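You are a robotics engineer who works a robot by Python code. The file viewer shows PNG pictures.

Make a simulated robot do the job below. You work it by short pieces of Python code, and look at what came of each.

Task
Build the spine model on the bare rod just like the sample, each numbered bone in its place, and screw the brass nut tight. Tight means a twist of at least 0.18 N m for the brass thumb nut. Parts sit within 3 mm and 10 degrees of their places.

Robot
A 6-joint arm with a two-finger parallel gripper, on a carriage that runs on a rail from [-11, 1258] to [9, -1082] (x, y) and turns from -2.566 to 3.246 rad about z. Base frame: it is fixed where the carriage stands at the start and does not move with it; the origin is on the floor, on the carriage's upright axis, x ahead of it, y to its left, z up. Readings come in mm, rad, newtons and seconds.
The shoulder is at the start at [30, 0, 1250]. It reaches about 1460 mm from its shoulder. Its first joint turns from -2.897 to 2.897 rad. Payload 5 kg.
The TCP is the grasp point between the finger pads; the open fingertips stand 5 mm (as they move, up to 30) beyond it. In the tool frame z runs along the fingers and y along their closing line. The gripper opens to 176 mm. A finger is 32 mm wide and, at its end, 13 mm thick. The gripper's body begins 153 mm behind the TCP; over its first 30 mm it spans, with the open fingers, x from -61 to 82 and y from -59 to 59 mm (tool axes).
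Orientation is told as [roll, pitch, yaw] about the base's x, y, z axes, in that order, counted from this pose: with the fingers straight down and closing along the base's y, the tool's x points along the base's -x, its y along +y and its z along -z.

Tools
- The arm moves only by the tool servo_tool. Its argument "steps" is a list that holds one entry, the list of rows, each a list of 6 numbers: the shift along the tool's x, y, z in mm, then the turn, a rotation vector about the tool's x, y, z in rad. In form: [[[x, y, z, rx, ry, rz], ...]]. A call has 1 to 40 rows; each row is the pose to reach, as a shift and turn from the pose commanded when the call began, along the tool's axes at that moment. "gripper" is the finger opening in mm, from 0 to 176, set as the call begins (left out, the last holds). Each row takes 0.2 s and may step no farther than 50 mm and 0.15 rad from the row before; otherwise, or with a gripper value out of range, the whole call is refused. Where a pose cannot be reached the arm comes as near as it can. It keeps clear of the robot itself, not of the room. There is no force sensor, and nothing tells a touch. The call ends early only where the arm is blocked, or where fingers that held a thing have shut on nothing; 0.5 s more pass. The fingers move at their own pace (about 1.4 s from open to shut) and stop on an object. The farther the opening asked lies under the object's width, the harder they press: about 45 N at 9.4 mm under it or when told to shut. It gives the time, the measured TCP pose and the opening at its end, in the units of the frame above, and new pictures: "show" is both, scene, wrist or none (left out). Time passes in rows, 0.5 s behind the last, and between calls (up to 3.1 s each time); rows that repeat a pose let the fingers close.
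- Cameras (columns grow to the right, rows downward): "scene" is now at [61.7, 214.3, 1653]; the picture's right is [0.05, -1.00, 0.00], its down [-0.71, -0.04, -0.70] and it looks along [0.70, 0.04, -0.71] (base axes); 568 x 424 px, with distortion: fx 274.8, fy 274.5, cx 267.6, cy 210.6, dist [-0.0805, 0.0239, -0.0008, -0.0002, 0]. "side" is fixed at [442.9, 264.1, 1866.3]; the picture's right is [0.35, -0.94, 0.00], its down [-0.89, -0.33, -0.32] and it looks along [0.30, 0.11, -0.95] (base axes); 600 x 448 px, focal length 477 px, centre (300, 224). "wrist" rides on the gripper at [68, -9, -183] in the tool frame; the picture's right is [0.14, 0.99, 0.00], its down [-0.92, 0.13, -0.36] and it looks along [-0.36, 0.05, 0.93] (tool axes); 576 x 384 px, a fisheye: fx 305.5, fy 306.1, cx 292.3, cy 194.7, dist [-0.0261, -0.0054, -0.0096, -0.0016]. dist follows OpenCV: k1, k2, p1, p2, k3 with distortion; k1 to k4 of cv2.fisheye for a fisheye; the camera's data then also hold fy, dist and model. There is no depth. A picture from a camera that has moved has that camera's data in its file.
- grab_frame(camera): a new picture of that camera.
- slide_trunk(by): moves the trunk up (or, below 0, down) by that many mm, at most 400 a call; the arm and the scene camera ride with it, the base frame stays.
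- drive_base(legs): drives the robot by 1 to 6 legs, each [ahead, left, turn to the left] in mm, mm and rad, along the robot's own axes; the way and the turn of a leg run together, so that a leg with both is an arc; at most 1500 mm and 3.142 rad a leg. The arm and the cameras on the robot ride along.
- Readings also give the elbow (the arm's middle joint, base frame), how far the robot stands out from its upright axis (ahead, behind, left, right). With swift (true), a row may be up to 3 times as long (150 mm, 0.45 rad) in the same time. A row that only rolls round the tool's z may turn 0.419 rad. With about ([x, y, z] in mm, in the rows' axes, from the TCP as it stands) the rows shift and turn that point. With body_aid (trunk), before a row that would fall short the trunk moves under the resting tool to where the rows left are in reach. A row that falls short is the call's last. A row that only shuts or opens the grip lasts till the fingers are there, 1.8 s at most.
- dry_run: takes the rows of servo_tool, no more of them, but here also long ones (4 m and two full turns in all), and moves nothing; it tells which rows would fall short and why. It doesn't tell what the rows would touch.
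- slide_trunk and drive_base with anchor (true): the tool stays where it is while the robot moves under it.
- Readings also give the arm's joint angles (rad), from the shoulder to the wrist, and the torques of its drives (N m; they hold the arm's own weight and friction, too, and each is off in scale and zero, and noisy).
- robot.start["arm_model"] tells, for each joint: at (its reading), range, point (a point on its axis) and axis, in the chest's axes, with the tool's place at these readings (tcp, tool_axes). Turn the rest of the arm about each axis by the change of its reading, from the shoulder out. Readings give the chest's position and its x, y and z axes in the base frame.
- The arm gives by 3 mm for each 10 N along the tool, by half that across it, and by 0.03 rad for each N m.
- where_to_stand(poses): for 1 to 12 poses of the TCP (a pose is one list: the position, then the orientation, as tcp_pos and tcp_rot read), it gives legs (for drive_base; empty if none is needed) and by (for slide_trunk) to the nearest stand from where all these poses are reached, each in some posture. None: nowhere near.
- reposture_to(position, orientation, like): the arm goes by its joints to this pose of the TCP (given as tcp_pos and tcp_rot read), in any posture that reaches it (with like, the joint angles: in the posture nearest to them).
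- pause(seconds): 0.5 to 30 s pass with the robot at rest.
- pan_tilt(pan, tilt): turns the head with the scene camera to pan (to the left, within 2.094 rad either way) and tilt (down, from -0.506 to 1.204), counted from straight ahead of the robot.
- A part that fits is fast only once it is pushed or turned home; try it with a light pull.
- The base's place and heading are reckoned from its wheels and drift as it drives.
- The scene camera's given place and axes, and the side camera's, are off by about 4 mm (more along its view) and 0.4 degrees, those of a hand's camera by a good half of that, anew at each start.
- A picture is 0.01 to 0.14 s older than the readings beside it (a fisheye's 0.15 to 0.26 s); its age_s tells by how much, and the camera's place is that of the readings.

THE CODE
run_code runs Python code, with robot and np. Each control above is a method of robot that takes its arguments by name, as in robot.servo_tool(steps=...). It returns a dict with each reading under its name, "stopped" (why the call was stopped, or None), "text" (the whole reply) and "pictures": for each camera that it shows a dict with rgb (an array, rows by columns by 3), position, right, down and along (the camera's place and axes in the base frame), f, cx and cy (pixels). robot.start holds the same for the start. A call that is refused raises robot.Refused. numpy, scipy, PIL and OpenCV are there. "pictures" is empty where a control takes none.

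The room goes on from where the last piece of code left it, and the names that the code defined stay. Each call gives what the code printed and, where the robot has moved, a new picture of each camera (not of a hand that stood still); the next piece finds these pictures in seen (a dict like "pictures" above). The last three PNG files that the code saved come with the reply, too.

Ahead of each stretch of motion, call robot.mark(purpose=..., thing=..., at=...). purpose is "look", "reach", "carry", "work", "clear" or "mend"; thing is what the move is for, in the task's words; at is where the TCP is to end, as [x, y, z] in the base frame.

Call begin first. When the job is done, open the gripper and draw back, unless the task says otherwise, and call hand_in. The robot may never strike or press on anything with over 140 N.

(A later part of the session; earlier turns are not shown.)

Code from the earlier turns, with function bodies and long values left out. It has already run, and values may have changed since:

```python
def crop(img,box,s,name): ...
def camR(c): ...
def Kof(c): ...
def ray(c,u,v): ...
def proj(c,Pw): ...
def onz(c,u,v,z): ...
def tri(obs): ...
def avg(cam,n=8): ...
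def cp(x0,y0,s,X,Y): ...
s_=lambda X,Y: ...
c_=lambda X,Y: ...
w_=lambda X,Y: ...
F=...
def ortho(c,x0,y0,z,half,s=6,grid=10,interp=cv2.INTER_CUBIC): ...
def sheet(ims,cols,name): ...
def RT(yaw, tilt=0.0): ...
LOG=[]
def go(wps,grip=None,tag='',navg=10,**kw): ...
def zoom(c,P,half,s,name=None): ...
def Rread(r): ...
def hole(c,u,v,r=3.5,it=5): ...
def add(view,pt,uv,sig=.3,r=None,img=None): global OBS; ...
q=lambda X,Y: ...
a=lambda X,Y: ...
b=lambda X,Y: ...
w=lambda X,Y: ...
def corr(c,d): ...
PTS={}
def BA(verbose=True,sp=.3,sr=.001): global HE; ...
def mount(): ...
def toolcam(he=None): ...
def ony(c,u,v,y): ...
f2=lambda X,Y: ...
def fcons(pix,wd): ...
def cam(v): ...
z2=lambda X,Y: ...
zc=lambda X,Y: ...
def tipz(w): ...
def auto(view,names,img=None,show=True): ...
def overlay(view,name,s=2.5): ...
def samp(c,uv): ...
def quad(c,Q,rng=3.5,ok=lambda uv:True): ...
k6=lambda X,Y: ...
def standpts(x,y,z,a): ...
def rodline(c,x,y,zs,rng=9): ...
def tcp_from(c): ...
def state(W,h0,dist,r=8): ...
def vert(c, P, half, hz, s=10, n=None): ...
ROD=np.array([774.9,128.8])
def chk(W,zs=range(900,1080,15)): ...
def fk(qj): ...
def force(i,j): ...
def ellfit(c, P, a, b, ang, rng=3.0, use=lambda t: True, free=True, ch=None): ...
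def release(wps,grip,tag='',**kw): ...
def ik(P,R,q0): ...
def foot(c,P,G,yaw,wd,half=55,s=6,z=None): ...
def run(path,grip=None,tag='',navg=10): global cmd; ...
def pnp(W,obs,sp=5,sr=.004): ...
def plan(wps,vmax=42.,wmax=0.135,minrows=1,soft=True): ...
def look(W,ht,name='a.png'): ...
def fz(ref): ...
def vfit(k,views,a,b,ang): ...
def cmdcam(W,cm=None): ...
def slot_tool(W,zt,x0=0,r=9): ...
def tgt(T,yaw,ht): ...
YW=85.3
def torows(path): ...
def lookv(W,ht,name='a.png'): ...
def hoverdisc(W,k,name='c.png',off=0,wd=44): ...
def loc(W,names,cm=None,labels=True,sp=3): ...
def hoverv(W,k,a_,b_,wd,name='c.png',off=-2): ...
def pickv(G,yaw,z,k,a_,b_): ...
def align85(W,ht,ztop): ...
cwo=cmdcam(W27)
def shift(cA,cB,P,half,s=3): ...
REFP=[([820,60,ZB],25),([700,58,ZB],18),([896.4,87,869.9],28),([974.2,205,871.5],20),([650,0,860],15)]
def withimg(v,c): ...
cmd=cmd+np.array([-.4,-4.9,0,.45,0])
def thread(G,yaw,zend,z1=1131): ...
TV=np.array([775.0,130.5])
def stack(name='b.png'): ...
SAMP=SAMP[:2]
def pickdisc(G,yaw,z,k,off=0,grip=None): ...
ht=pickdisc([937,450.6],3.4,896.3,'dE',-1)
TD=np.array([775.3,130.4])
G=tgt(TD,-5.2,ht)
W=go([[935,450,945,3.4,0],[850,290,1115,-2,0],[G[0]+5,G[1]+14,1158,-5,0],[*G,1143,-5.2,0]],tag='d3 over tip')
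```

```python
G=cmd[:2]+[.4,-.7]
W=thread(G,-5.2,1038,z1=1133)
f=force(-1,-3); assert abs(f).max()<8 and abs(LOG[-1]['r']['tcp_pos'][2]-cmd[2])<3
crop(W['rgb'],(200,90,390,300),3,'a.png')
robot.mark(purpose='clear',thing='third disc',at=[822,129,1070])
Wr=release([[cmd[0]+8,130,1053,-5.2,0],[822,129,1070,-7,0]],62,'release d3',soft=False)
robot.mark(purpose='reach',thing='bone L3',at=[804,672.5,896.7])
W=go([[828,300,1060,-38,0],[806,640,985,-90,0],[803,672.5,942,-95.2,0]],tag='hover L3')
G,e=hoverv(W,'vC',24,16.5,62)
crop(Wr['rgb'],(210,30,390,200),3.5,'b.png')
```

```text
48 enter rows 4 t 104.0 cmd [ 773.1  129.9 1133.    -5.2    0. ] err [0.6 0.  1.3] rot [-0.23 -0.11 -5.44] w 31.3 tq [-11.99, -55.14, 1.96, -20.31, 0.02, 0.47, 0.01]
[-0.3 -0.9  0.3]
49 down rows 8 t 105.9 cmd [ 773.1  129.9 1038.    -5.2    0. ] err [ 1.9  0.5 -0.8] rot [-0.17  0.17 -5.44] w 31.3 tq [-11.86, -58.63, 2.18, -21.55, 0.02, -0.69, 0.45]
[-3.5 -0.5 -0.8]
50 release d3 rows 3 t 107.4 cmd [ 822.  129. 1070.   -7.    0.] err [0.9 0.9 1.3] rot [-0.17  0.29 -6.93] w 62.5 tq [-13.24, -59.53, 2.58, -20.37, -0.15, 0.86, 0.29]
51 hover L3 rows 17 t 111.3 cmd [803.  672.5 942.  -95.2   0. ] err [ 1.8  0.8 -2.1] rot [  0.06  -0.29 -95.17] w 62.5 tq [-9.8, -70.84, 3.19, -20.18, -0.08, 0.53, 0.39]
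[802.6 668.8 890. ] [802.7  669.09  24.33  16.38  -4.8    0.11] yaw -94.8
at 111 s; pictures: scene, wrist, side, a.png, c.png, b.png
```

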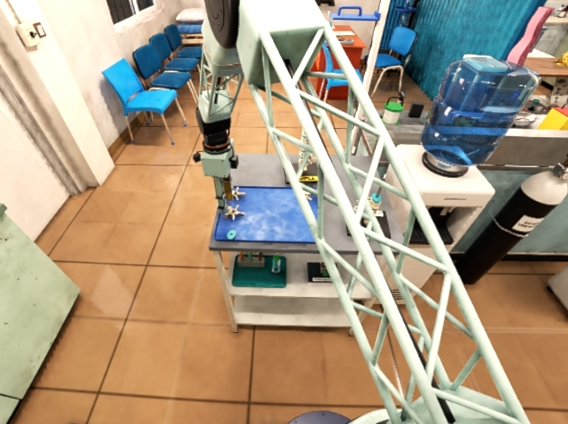

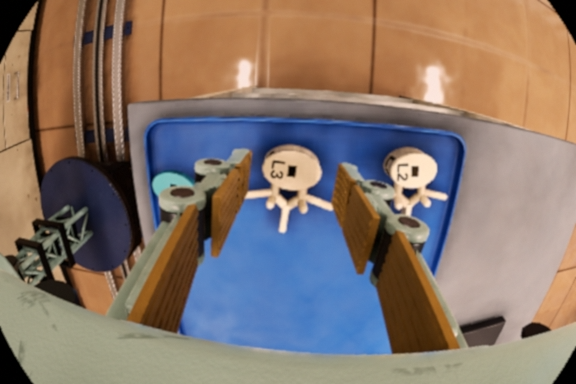

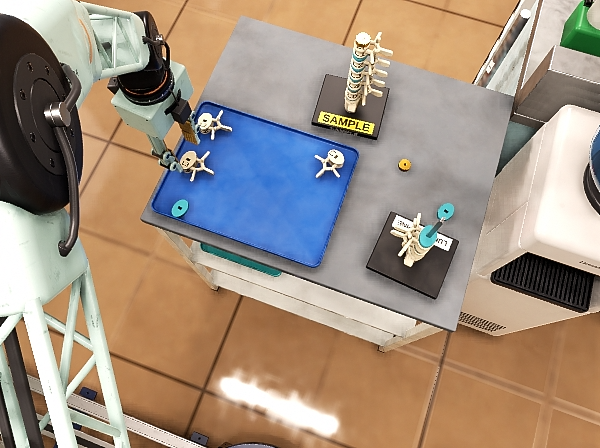

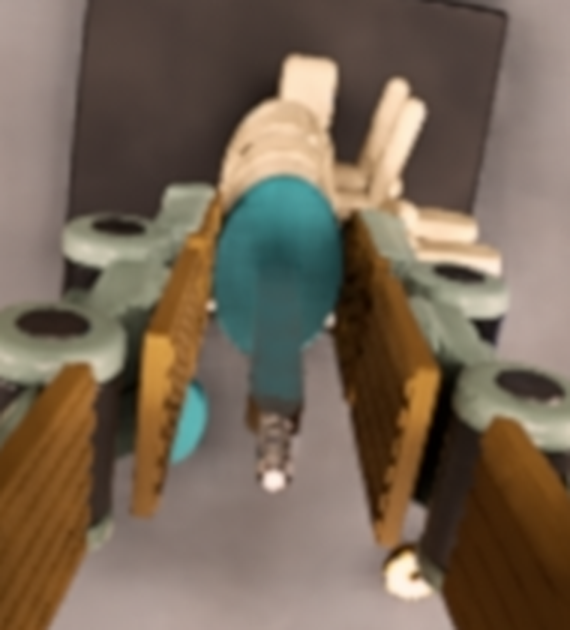

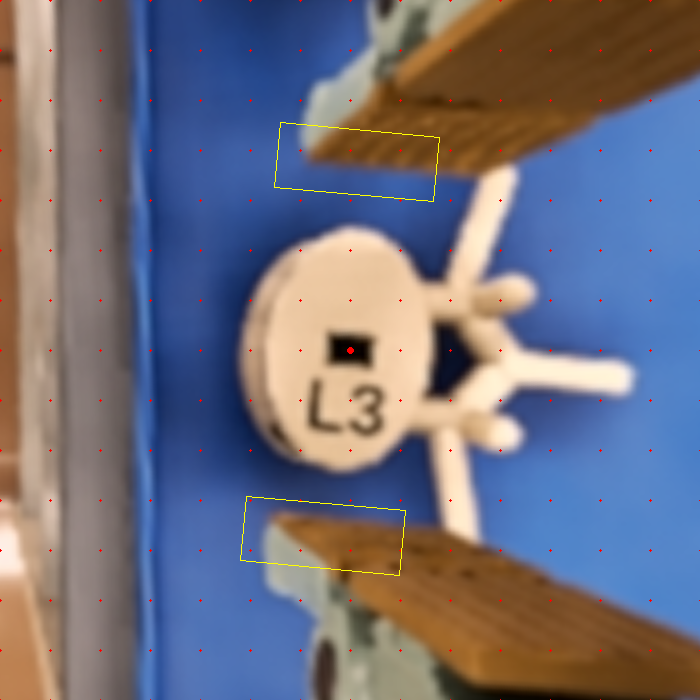

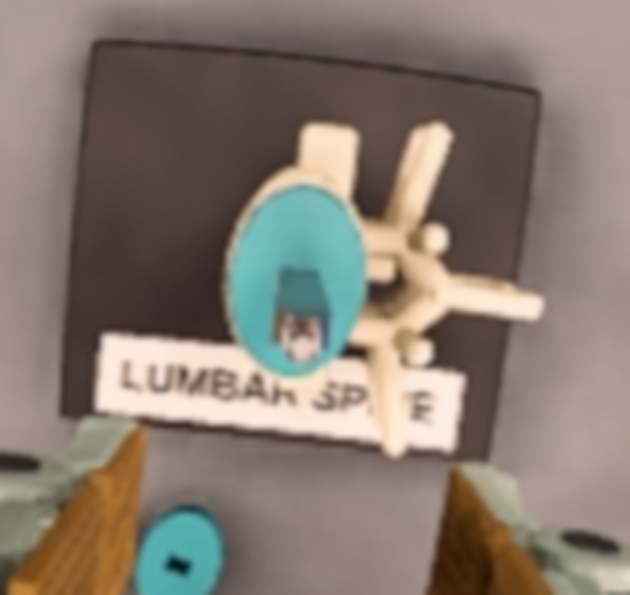

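```python
def pickv(G,yaw,z,k,a_,b_,dz=-1.):
    Wa=go([[*G,z,yaw,0]],tag='at '+k,vmax=20); f=force(-1,-2); print(f); assert f[2]<10
    zt=z+dz-PTS[k][2]; h,tc=slot_tool(Wa,zt,-2); print(h.round(2)); assert abs(h[1])<2.5
    Wb=run([cmd],grip=round(2*a_-8),tag='grip '+k); assert abs(LOG[-1]['r']['width']-2*a_)<2.5
    ht,tc=slot_tool(Wb,zt,h[0]); print(ht.round(2),ellfit(tc,ht,a_,b_,-90,use=lambda t:30<t<150 or 195<t<215 or 325<t<345))
    return ht
robot.mark(purpose='reach',thing='bone L3',at=[float(G[0]),float(G[1]),897.8])
ht=pickv(G,-95,897.8,'vC',24.1,16.5)
TV=np.array([774.8,130.2]); G=tgt(TV,YW,ht)
robot.mark(purpose='carry',thing='bone L3',at=[float(G[0]),float(G[1]),1038])
W=go([[803,668,950,-93,0],[800,390,1120,-5,0],[G[0]+2,G[1]+14,1163,76,0],[*G,1146,YW,0]],tag='L3 over tip')
def align85(W,ht,ztop,skip=()):
    h,tc=slot_tool(W,ht[2],ht[0]); print('slot now',h.round(2))
    cw,cs,cc=lookv(W,ht); Hn=cmd[:3]+RT(cmd[3])@ht
    n,o=rodline(cw,Hn[0],Hn[1],[ztop-5,ztop+3],rng=8); print('rod line (+ is -x)',o.T.round(1).tolist())
    for i,(P,hf) in enumerate(REFP):
        if i not in skip: print(P,shift(cwo,cw,P,hf))
    return cw
cw=align85(W,ht,1007)
```

```text
52 at vC rows 5 t 112.8 cmd [802.7 670.8 897.8 -95.    0. ] err [ 0.4  0.7 -0.2] rot [  0.06  -0.17 -95.17] w 62.1 tq [-12.11, -71.12, 1.57, -20.08, -0.5, 0.6, 0.45]
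[-0.1  0.7 -0.3]
[-2.36 -0.24  6.78]
53 grip vC rows 1 t 114.0 cmd [802.7 670.8 897.8 -95.    0. ] err [ 0.9  0.7 -0.2] rot [  0.06  -0.17 -95.17] w 48.1 tq [-11.58, -69.31, 2.28, -19.48, -0.12, 0.61, 0.29]
[-2.71 -0.07  6.78] [ -2.7   -0.09  23.04  17.03 -87.7    0.09]
54 L3 over tip rows 28 t 120.1 cmd [ 774.5  127.5 1146.    85.3    0. ] err [-0.2  0.3 -1. ] rot [ 0.06  0.17 85.08] w 48.1 tq [-12.28, -54.19, 2.04, -20.79, -0.32, 0.76, 0.35]
slot now [-2.75  0.    6.78]
slot by cmd [ 774.8   130.2  1139.22]
rod line (+ is -x) [[1002.0, 1010.0], [0.2, 0.3], [6.5, 6.8]]
[820, 60, 878.4] [0.82 0.13 0.99]
[700, 58, 878.4] [ 0.69 -0.44  0.99]
[896.4, 87, 869.9] [0.5  0.36 0.98]
[974.2, 205, 871.5] [0.25 0.5  0.99]
[650, 0, 860] [ 1.73 -0.89  0.99]
at 120 s; pictures: scene, wrist, side, a.png
```

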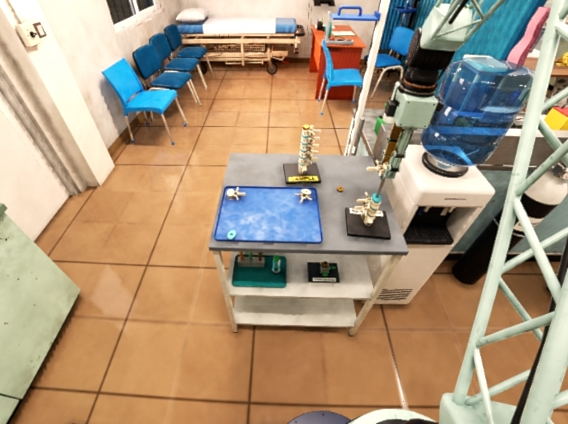

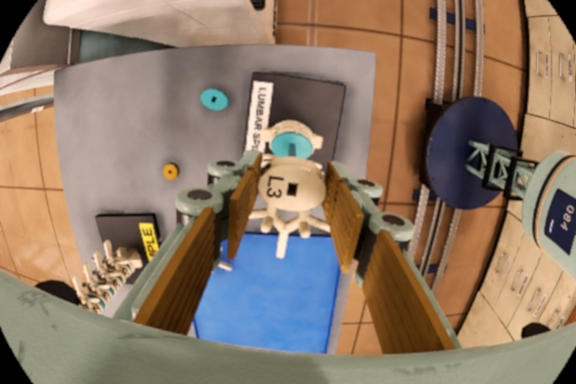

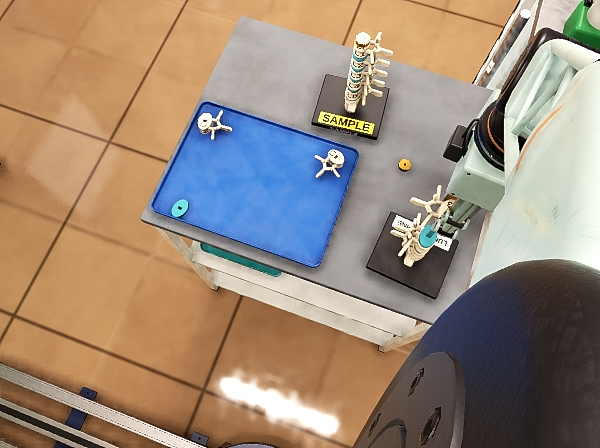

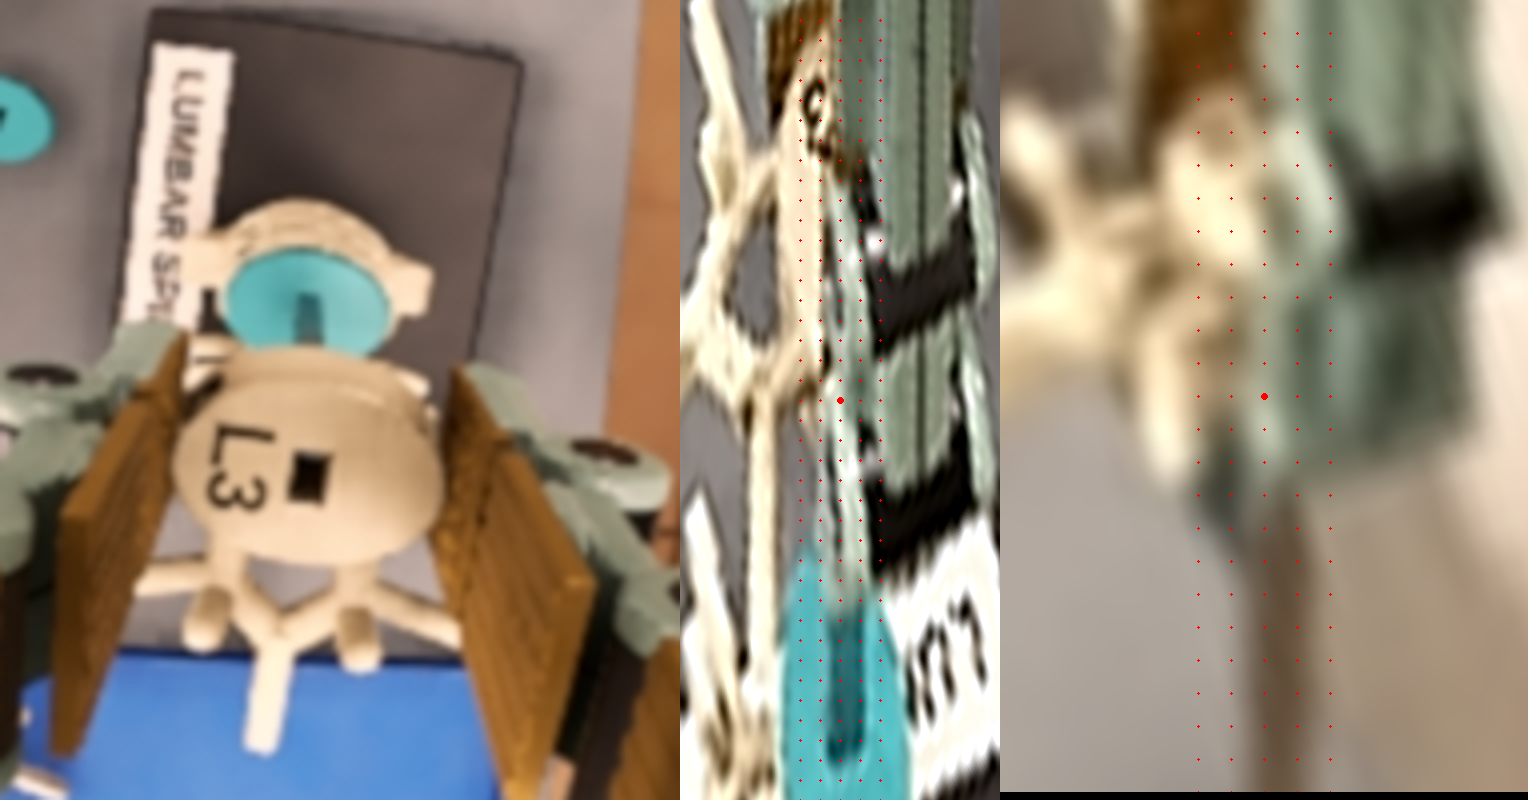

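```python
W=thread(cmd[:2]+[0,.1],YW,1038)
f=force(-1,-3); assert abs(f).max()<12 and abs(LOG[-1]['r']['tcp_pos'][2]-cmd[2])<3.5
crop(W['rgb'],(200,90,390,300),3,'a.png')
robot.mark(purpose='clear',thing='bone L3',at=[779,178,1098])
Wr=release([[cmd[0],cmd[1]+1,1083,YW,0],[779,178,1098,YW-2,0]],59,'release L3',soft=False)
robot.mark(purpose='reach',thing='fourth disc',at=[701.5,642,897.2])
W=go([[748,400,1075,38,0],[705,620,985,-9,0],[701.5,642,936,-13,0]],grip=40,tag='hover dD')
G,e=hoverdisc(W,'dD',off=8,wd=40)
stack()
```

```text
55 enter rows 4 t 121.3 cmd [ 774.5  127.6 1131.    85.3    0. ] err [0.8 2.  0.4] rot [ 0.06  0.17 85.08] w 48.1 tq [-10.01, -55.18, 2.8, -21.6, -0.33, 0.79, 0.33]
[ 0.1  0.6 -1.7]
56 down rows 8 t 123.1 cmd [ 774.5  127.6 1038.    85.3    0. ] err [0.1 0.2 1.9] rot [-0.06  0.06 85.08] w 48.1 tq [-11.14, -54.98, 2.74, -18.74, -0.05, 0.05, 0.36]
[-1.8 -0.4  3.5]
57 release L3 rows 5 t 124.8 cmd [ 779.   178.  1098.    83.3    0. ] err [ 2.1  1.6 -0.4] rot [-0.06  0.4  83.48] w 58.5 tq [-10.72, -55.72, 1.7, -20.28, -0.27, 0.56, 0.39]
58 hover dD rows 17 t 128.6 cmd [701.5 642.  936.  -13.    0. ] err [ 1.2  0.5 -1.1] rot [ -0.34  -0.11 -13.06] w 39.5 tq [-11.51, -61.92, 2.17, -17.67, -0.25, 0.59, 0.36]
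[695.  642.7 874.3] [694.86 642.88  22.19  15.74 -11.4    0.11]
at 129 s; pictures: scene, wrist, side, a.png, c.png, b.png
```

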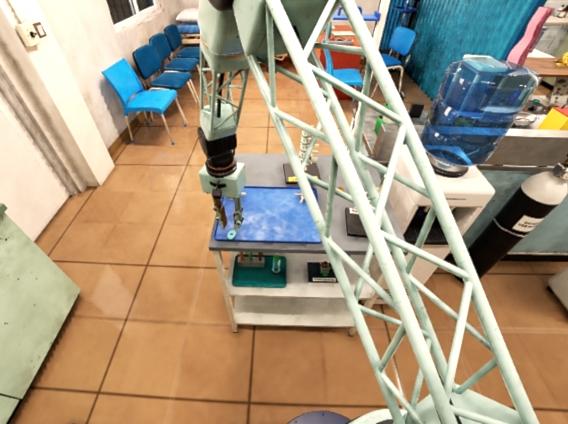

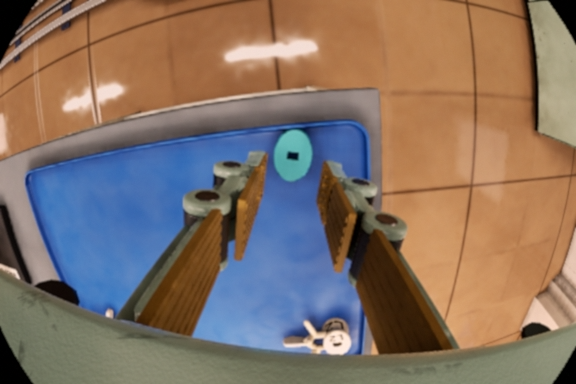

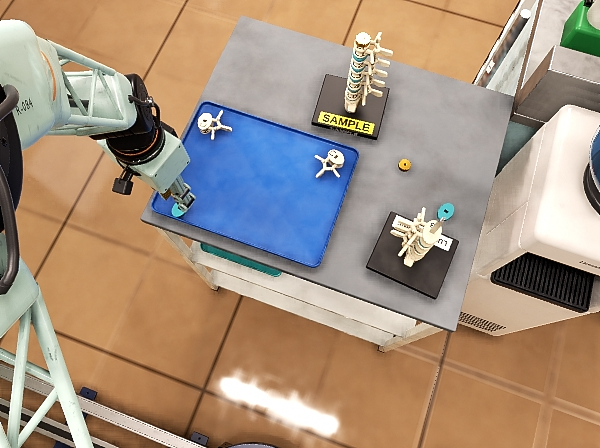

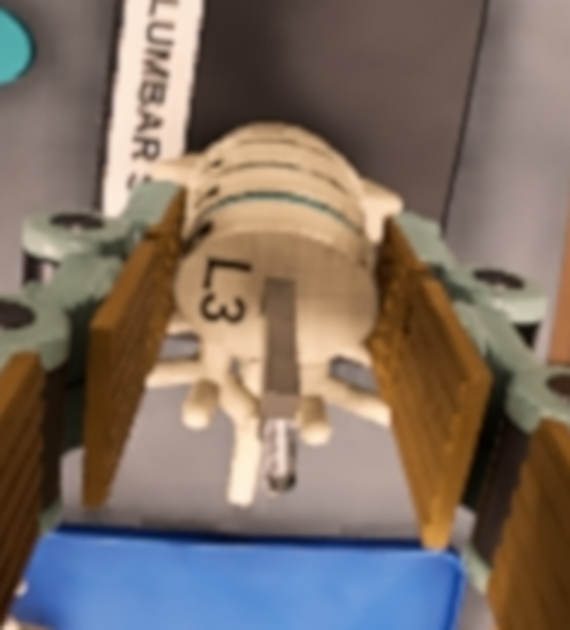

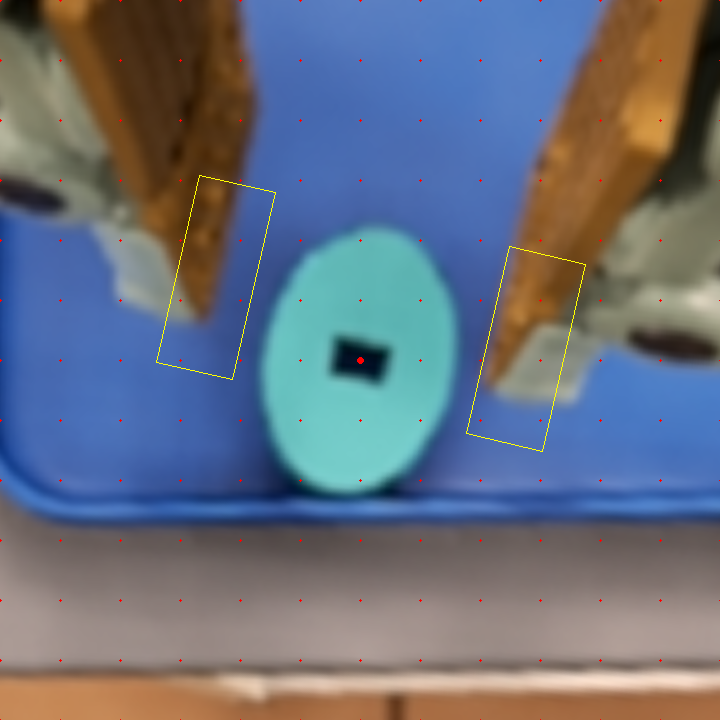

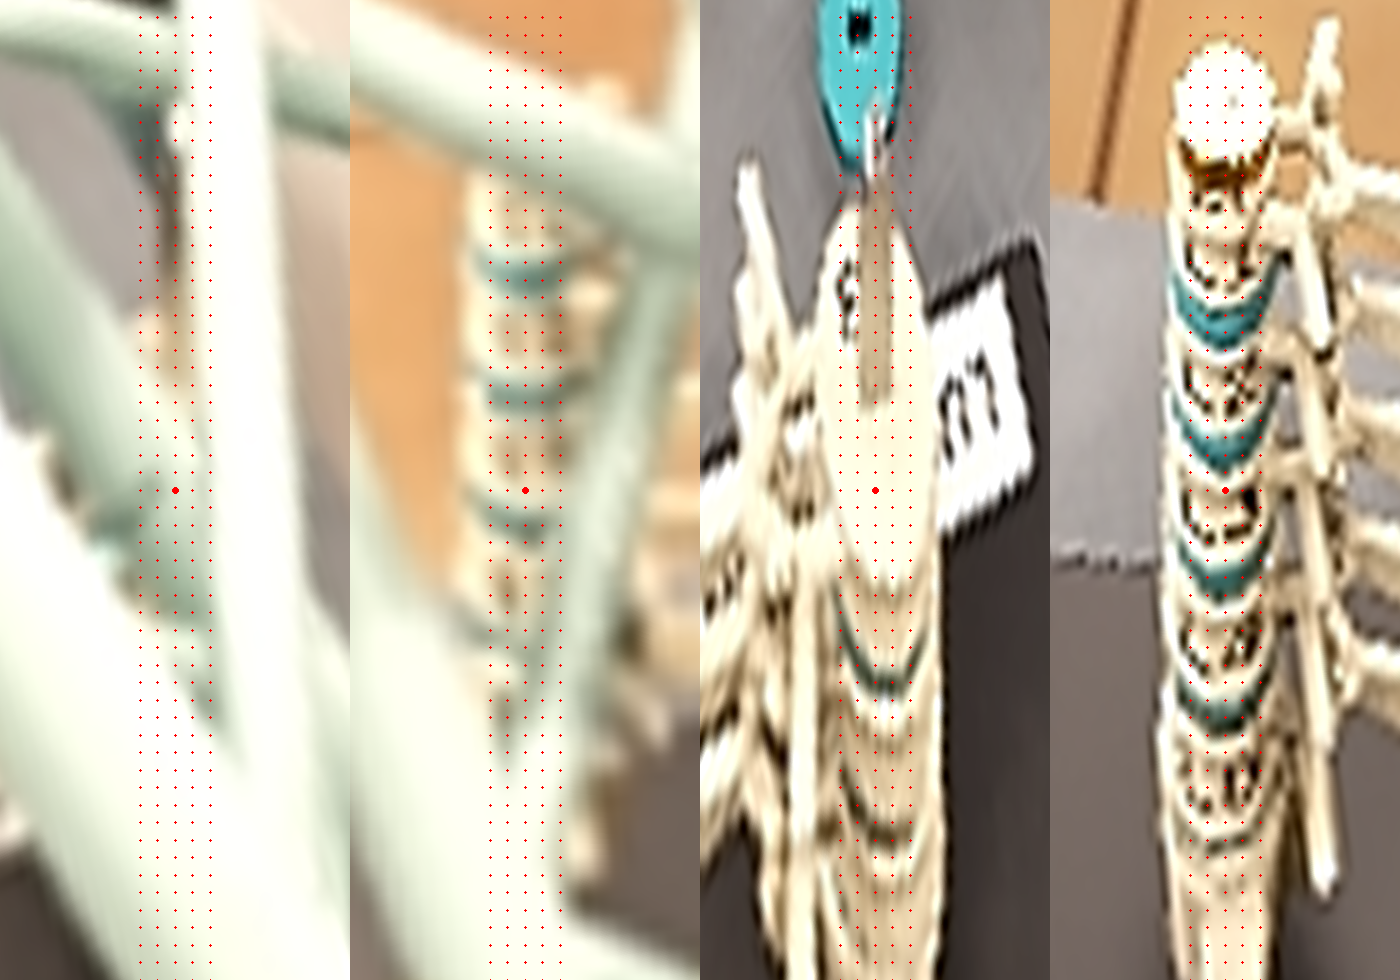

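```python
G=np.array([695,642.8])-6*RT(-12)[:2,0]
robot.mark(purpose='reach',thing='fourth disc',at=[float(G[0]),float(G[1]),897.2])
ht=pickdisc(G,-12,897.2,'dD',6)
ht=ht+[.4,0,-1.3]
TD=np.array([775.2,129.8]); G=tgt(TD,-5.2,ht); print(G)
robot.mark(purpose='carry',thing='fourth disc',at=[float(G[0]),float(G[1]),1073])
W=go([[cmd[0]+7,cmd[1]-4,945,-12,0],[750,370,1115,-8,0],[G[0]-1,G[1]+14,1158,-5.3,0],[*G,1143,-5.2,0]],tag='d4 over tip')
cw,cs,cc=look(W,ht)
```

```text
59 at dD rows 2 t 129.4 cmd [700.9 641.6 897.2 -12.    0. ] err [2.  1.8 0.1] rot [ -0.34   0.   -12.26] w 39.5 tq [-12.14, -61.41, 2.32, -16.24, -0.17, 0.46, 0.3]
[ 0.2 -0.6  2.2]
[ 7.15 -0.21 23.4 ]
60 grip dD rows 1 t 129.9 cmd [700.9 641.6 897.2 -12.    0. ] err [ 2.3  1.5 -0.3] rot [ -0.34  -0.06 -12.2 ] w 31.2 tq [-11.19, -64.91, 1.96, -15.73, -0.17, 0.55, 0.21]
[ 6.24 -0.2  23.4 ] [ 6.37 -0.09 22.38 15.64  0.88  0.12]
[781.87149496 129.14263977]
61 d4 over tip rows 18 t 133.9 cmd [ 781.9  129.1 1143.    -5.2    0. ] err [ 1.2  0.2 -0.4] rot [-0.34  0.17 -5.39] w 31.2 tq [-10.7, -55.72, 0.96, -21.24, -0.22, 0.56, 0.32]
slot by cmd [ 775.2  129.8 1120.9]
at 134 s; pictures: scene, wrist, side, a.png
```

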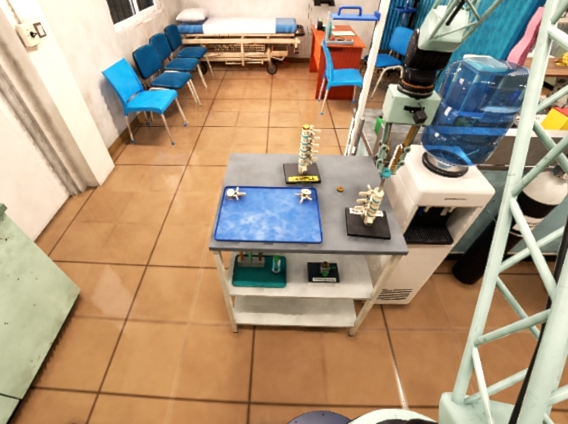

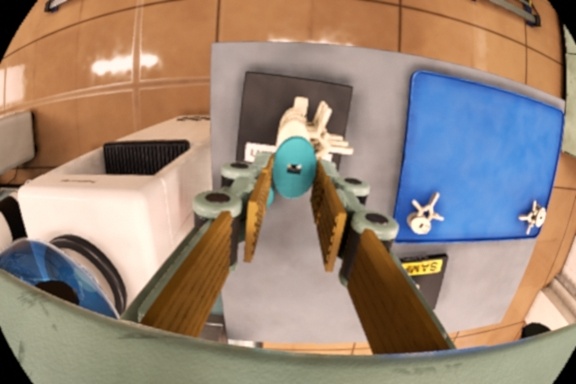

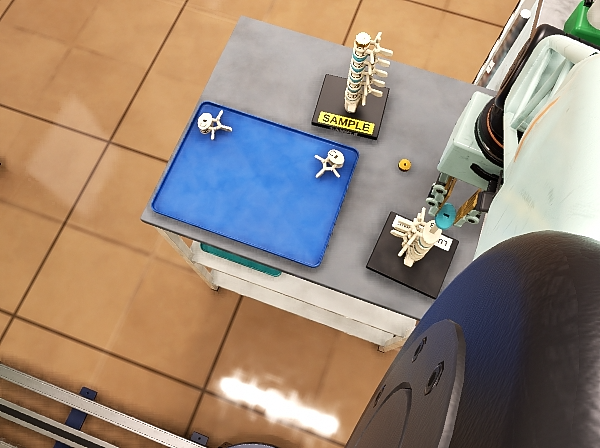

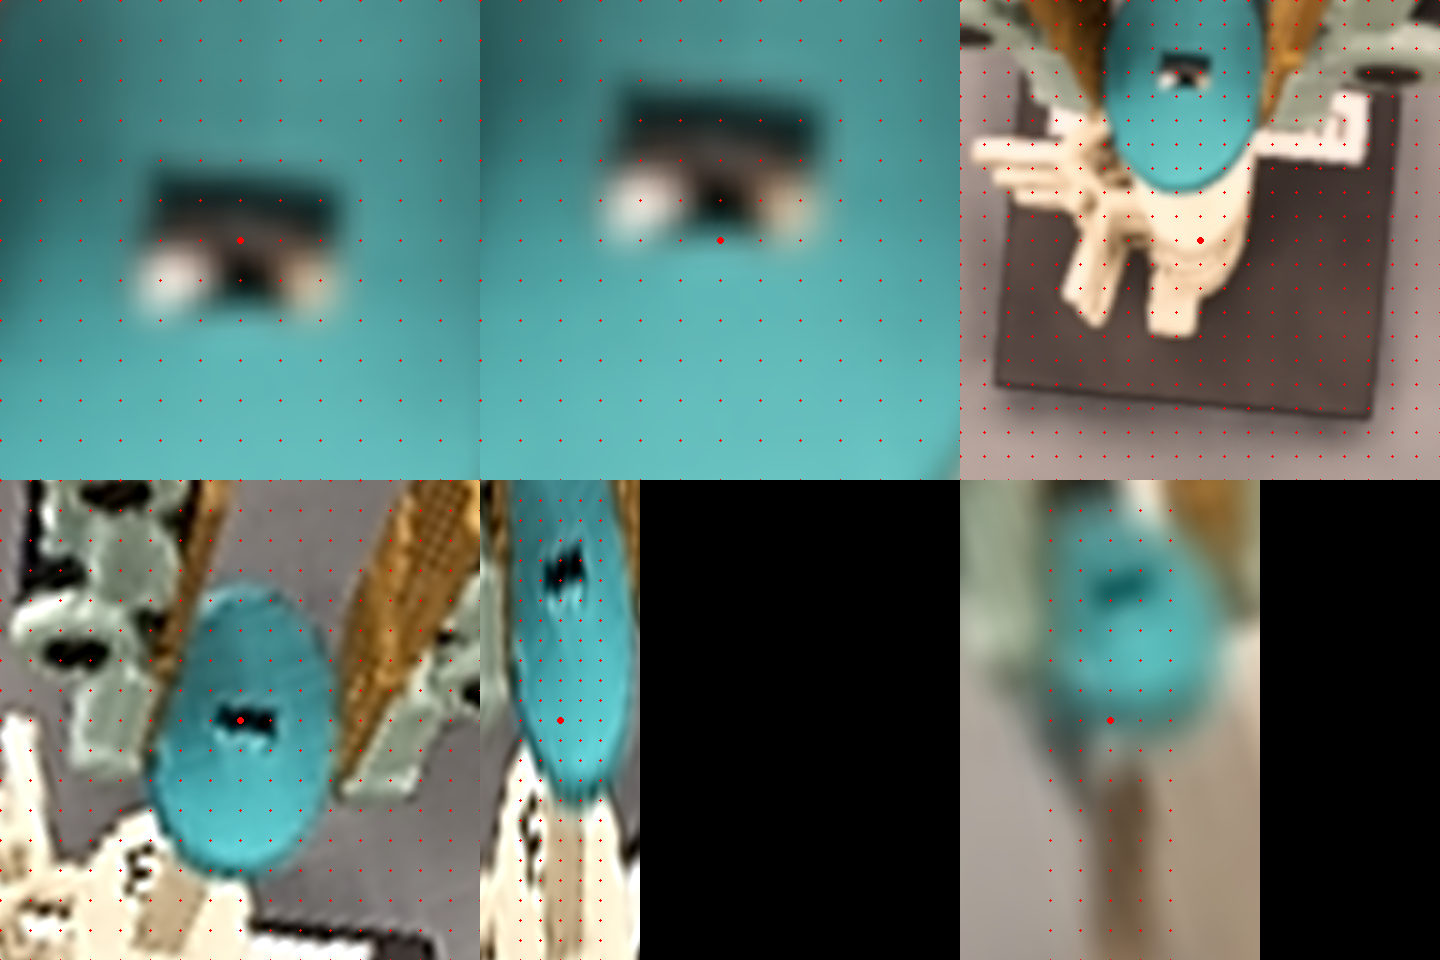

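```python
W=thread(cmd[:2]+[.2,0],-5.2,1073,z1=1133)
f=force(-1,-3); assert abs(f).max()<8 and abs(LOG[-1]['r']['tcp_pos'][2]-cmd[2])<3
crop(W['rgb'],(200,90,390,300),3,'a.png')
robot.mark(purpose='clear',thing='fourth disc',at=[824,129,1098])
Wr=release([[cmd[0]+8,129,1086,-5.2,0],[824,129,1098,-7,0]],60,'release d4',soft=False)
robot.mark(purpose='reach',thing='bone L2',at=[907.7,677,897.8])
W=go([[850,300,1085,-35,0],[904,645,990,-79,0],[907.7,677,940,-83.4,0]],tag='hover L2')
G,e=hoverv(W,'vA',22.7,16.2,60)
crop(Wr['rgb'],(210,30,390,200),3.5,'b.png')
```

```text
62 enter rows 4 t 134.9 cmd [ 782.1  129.1 1133.    -5.2    0. ] err [-0.6  0.2  0.4] rot [-0.34  0.17 -5.39] w 31.2 tq [-10.93, -57.72, 1.59, -21.74, -0.02, 0.58, 0.31]
[-0.  -0.7 -2.1]
63 down rows 7 t 136.7 cmd [ 782.1  129.1 1073.    -5.2    0. ] err [0.  1.7 2.2] rot [-0.17 -0.4  -5.56] w 31.2 tq [-11.61, -57.16, 1.36, -19.88, -0.2, 0.27, 0.19]
[-0.7 -0.2  1.1]
64 release d4 rows 3 t 138.2 cmd [ 824.  129. 1098.   -7.    0.] err [ 0.7 -2.1  0.8] rot [-0.11  0.23 -7.05] w 60.5 tq [-11.94, -59.25, 1.76, -23.1, -0.19, 1.0, 0.32]
65 hover L2 rows 17 t 142.0 cmd [907.7 677.  940.  -83.4   0. ] err [1.1 0.2 0.2] rot [ -0.34  -0.23 -83.71] w 60.5 tq [-12.12, -76.84, 1.17, -22.88, -0.13, 0.64, 0.34]
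[908.  675.  888.4] [908.29 675.84  22.54  15.16   5.17   0.18] yaw -84.83
at 142 s; pictures: scene, wrist, side, a.png, c.png, b.png
```

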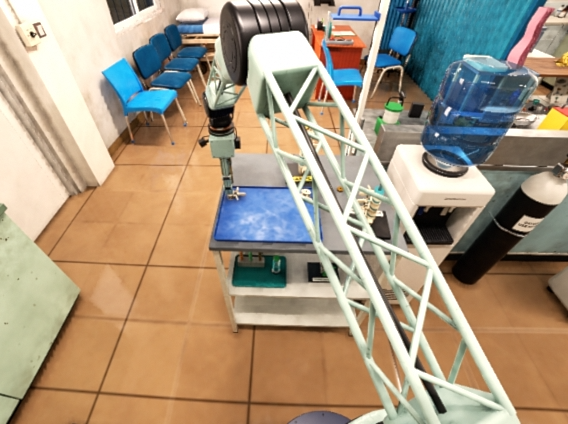

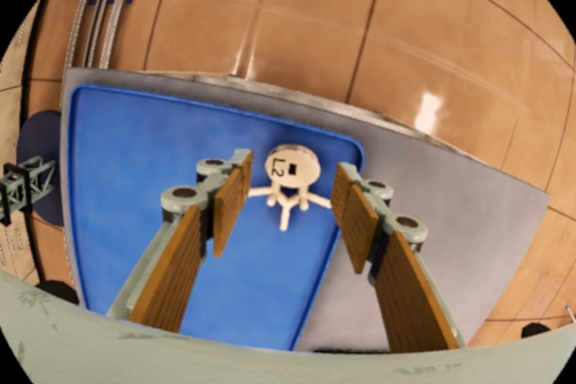

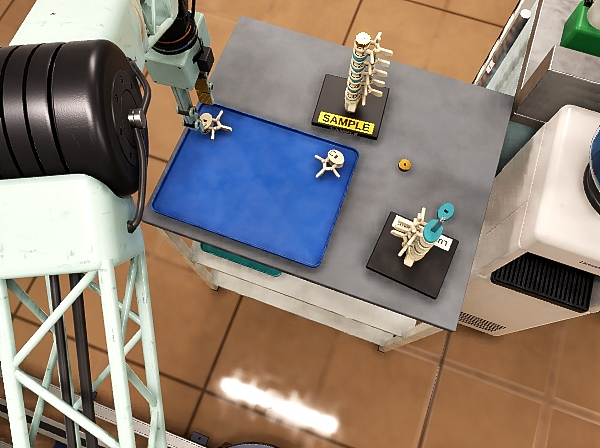

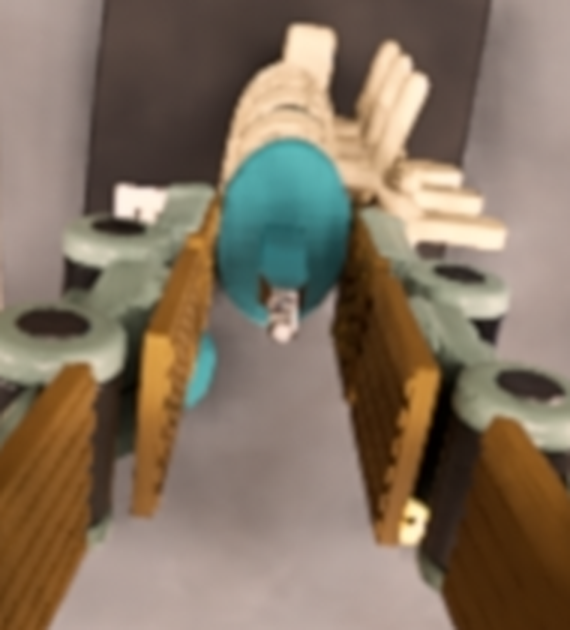

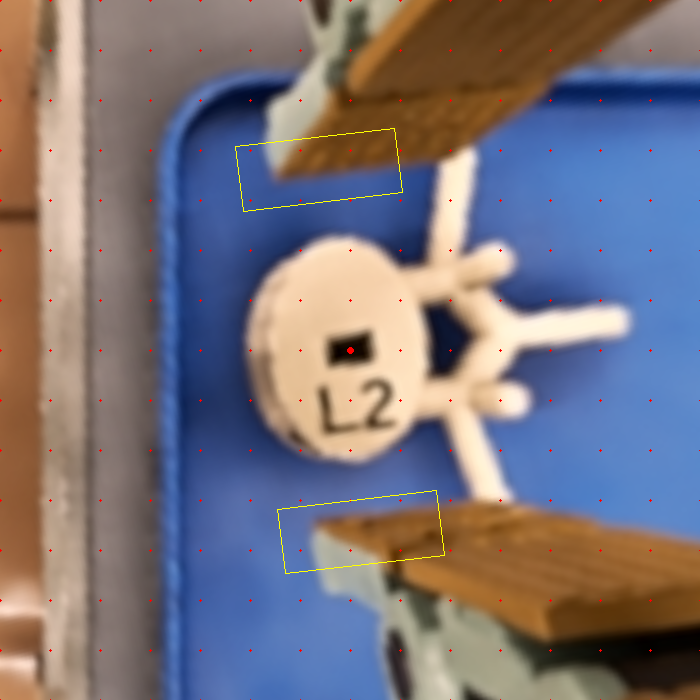

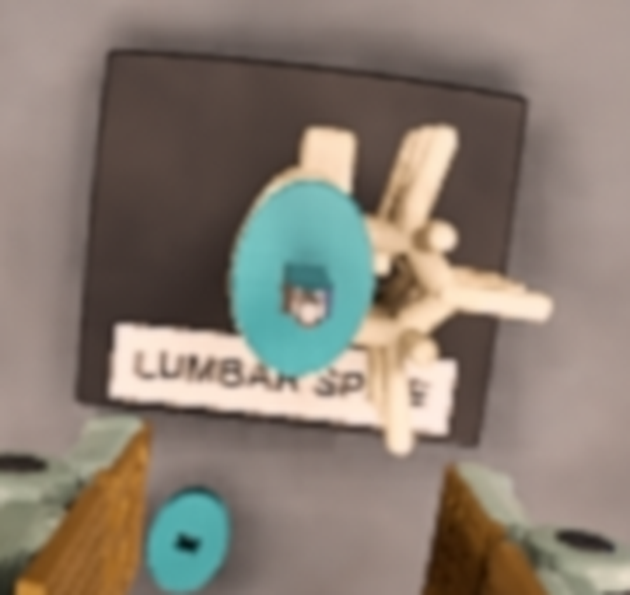

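```python
robot.mark(purpose='reach',thing='bone L2',at=[float(G[0]),float(G[1]),897.8])
ht=pickv(G,-84,897.8,'vA',22.6,15.7)
G=tgt(TV,YW,ht)
robot.mark(purpose='carry',thing='bone L2',at=[float(G[0]),float(G[1]),1072.5])
W=go([[906,674,950,-82,0],[845,390,1120,0,0],[G[0]+3,G[1]+14,1163,76,0],[*G,1146,YW,0]],tag='L2 over tip')
cw=align85(W,ht,1041.5)
```

```text
66 at vA rows 5 t 143.4 cmd [907.8 677.  897.8 -84.    0. ] err [ 2.7  0.6 -0.8] rot [  0.29  -0.11 -84.11] w 60.5 tq [-11.17, -76.63, 2.75, -22.41, -0.3, 0.52, 0.29]
[-0.6  0.6  0.8]
[-1.98 -1.53  8.42]
67 grip vA rows 1 t 144.6 cmd [907.8 677.  897.8 -84.    0. ] err [ 2.7  0.6 -0.8] rot [  0.29  -0.11 -84.11] w 44.8 tq [-11.3, -77.93, 1.56, -21.74, -0.05, 0.65, 0.25]
[-1.9  -0.1   8.42] [ -1.1    0.16  22.16  15.23 -87.53   0.28]
68 L2 over tip rows 26 t 150.1 cmd [ 774.5  128.3 1146.    85.3    0. ] err [ 1.3  0.4 -0.5] rot [ 0.17  0.11 84.97] w 44.8 tq [-11.06, -53.94, 2.52, -22.17, -0.16, 0.44, 0.24]
slot now [-2.74  0.2   8.42]
slot by cmd [ 774.8   130.2  1137.58]
rod line (+ is -x) [[1036.5, 1044.5], [2.3, 2.4], [6.5, 6.5]]
[820, 60, 878.4] [-0.76  0.06  0.99]
[700, 58, 878.4] [-0.8  -0.68  0.99]
[896.4, 87, 869.9] [-1.03  0.51  0.98]
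[974.2, 205, 871.5] [-1.49  1.01  0.99]
[650, 0, 860] [ 0.2  -1.04  0.99]
at 150 s; pictures: scene, wrist, side, a.png
```

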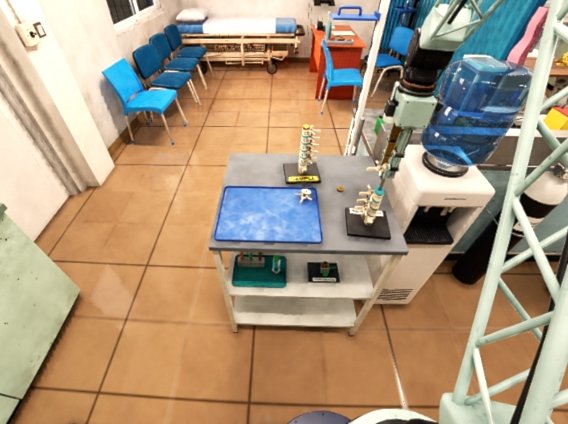

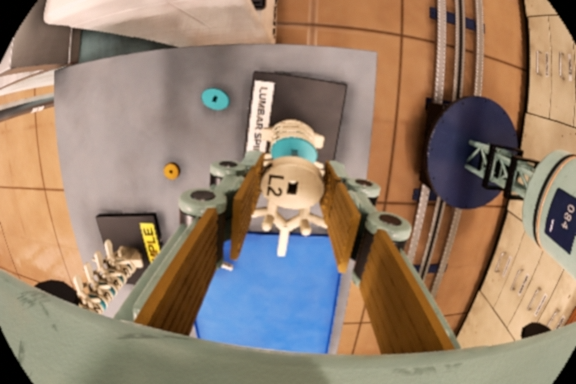

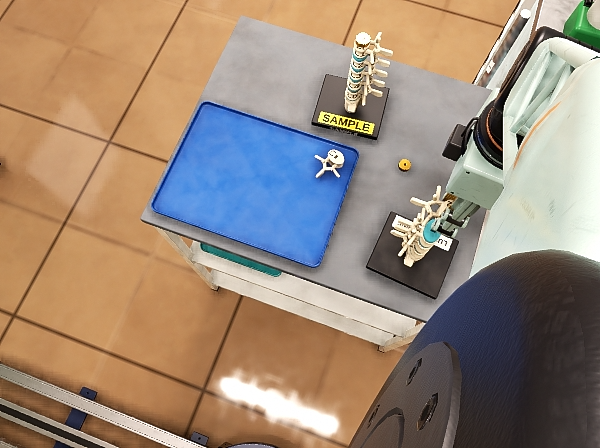

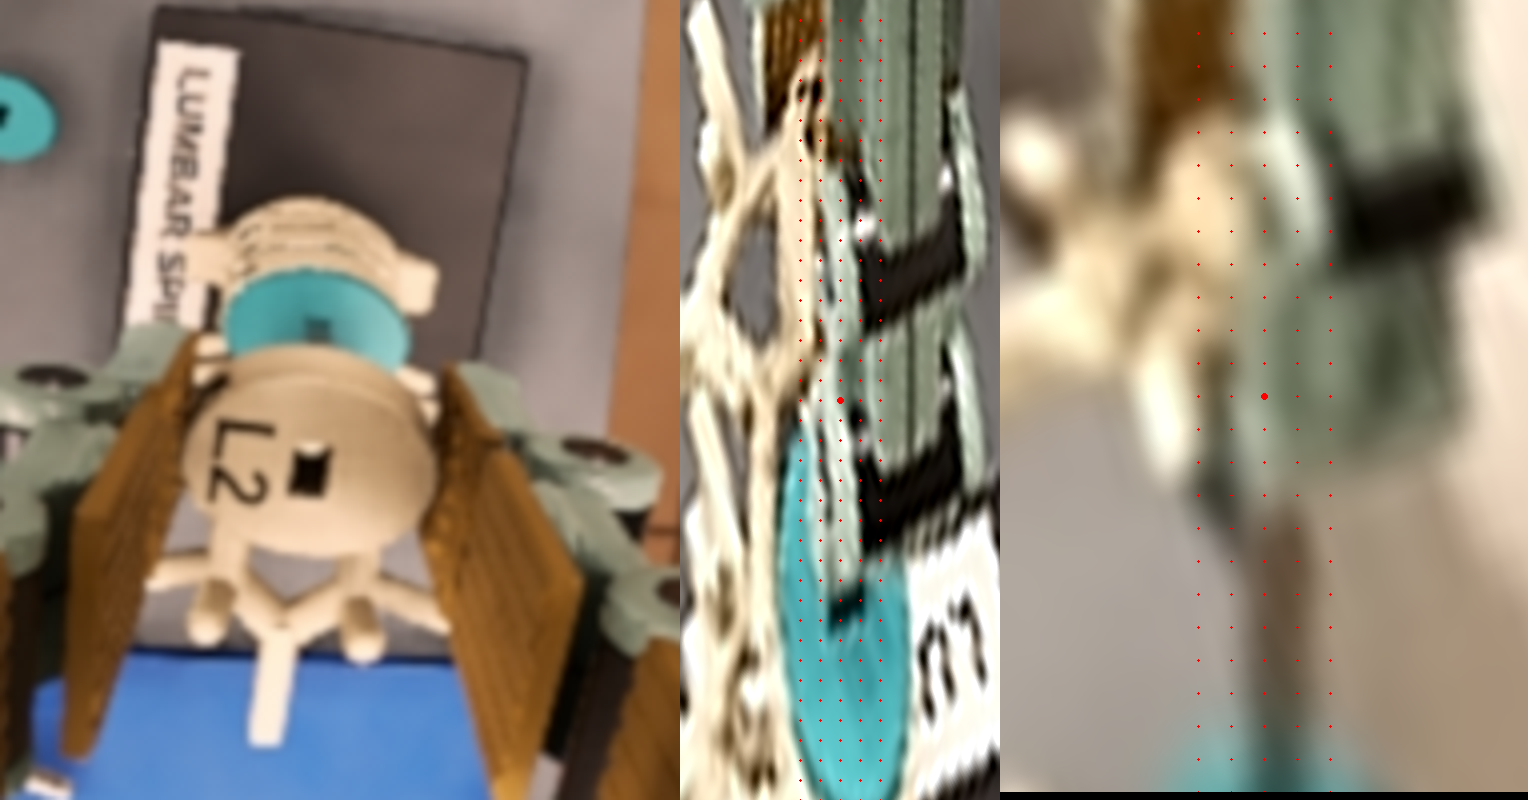

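```python
W=thread(cmd[:2]+[-1.5,-.1],YW,1072.5)
crop(W['rgb'],(170,60,420,300),3,'a.png')
for k,yw in (('dA',159.5),('dA',-20.5)):
    R=RT(yw); print(yw,[ (R.T@(np.array([*p,0])-[*PTS[k][:2],0]))[:2].round() for p in (ROD,ROD+[42,24],ROD+[24,-2])])
```

```text
69 enter rows 4 t 151.4 cmd [ 773.   128.2 1131.    85.3    0. ] err [0.8 1.6 0.1] rot [ 0.11  0.   84.8 ] w 44.8 tq [-11.92, -55.89, 2.01, -20.66, -0.13, 0.53, 0.3]
[ 0.4 -0.4  0. ]
70 down rows 7 t 153.1 cmd [ 773.   128.2 1072.5   85.3    0. ] err [1.6 1.3 0.9] rot [-0.06 -0.06 85.26] w 44.8 tq [-11.38, -55.34, 1.21, -17.43, -0.19, 1.64, 0.4]
[ 3.9 -0.6  0.9]
159.5 [array([-128.,    3.]), array([-98., -34.]), array([-105.,   -3.])]
-20.5 [array([128.,  -3.]), array([98., 34.]), array([105.,   3.])]
at 153 s; pictures: scene, wrist, side, a.png
```

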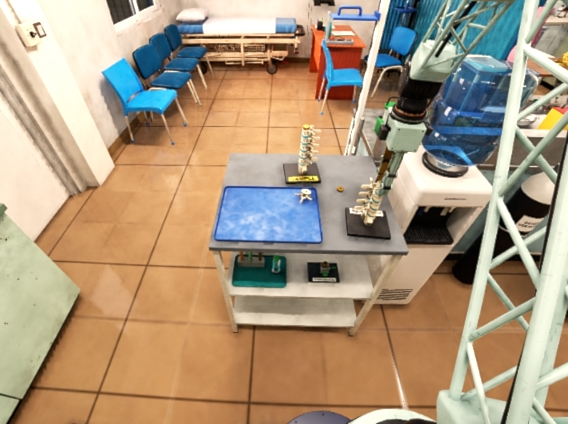

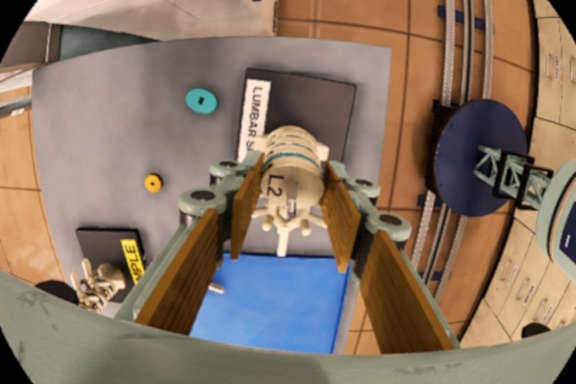

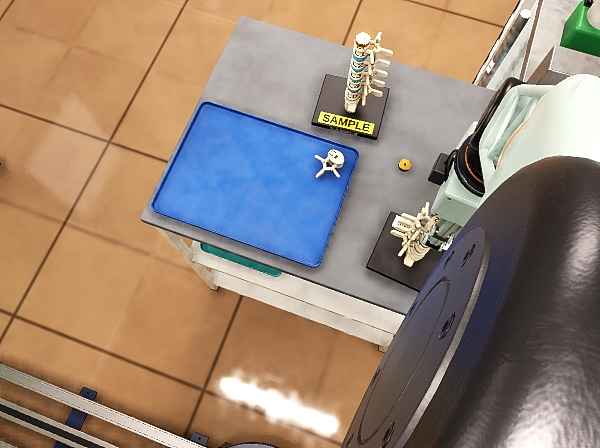

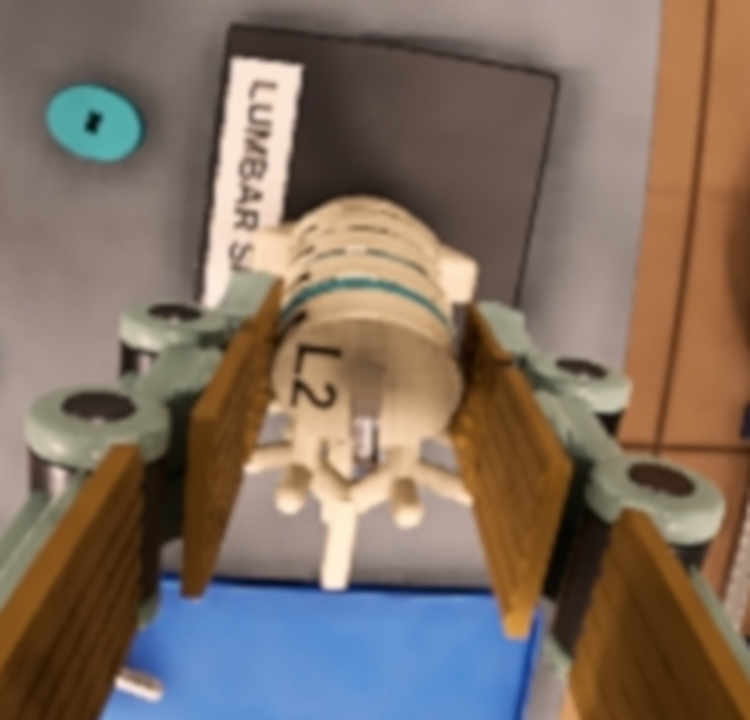

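```python
robot.mark(purpose='clear',thing='bone L2',at=[773,88,1115])
Wr=release([[cmd[0],cmd[1]-6,1095,YW,0],[773,88,1115,YW-1,0]],57,'release L2',soft=False)
robot.mark(purpose='reach',thing='fifth disc',at=[896,88,891.5])
W=go([[860,84,1100,76,0],[896,87,1030,70,0],[896,88,935,69.5,0]],tag='hover dA')
cw=cmdcam(W); P=PTS['dA']; u=hole(cw,*proj(cw,P)[0],8); Pn=onz(cw,*u,P[2]); e=ellfit(cw,Pn,22.2,15.6,-20.5); print(Pn.round(1),e)
foot(cw,Pn,Pn,69.5,57,half=75,s=5).save('c.png')
```

```text
71 release L2 rows 3 t 154.8 cmd [ 773.    88.  1115.    84.3    0. ] err [ 1.3 -0.3  0.1] rot [-0.29 -0.34 84.22] w 57.6 tq [-11.46, -54.86, 2.84, -20.78, 0.04, 0.5, 0.23]
72 hover dA rows 9 t 157.0 cmd [896.   88.  935.   69.5   0. ] err [ 1.5 -0.4  1.1] rot [-0.29 -0.06 69.56] w 57.6 tq [-11.79, -70.03, 1.82, -19.31, -0.26, 0.58, 0.13]
[894.6  88.2 869.9] [894.74  88.52  22.1   15.57 -20.29   0.11]
at 157 s; pictures: scene, wrist, side, c.png
```

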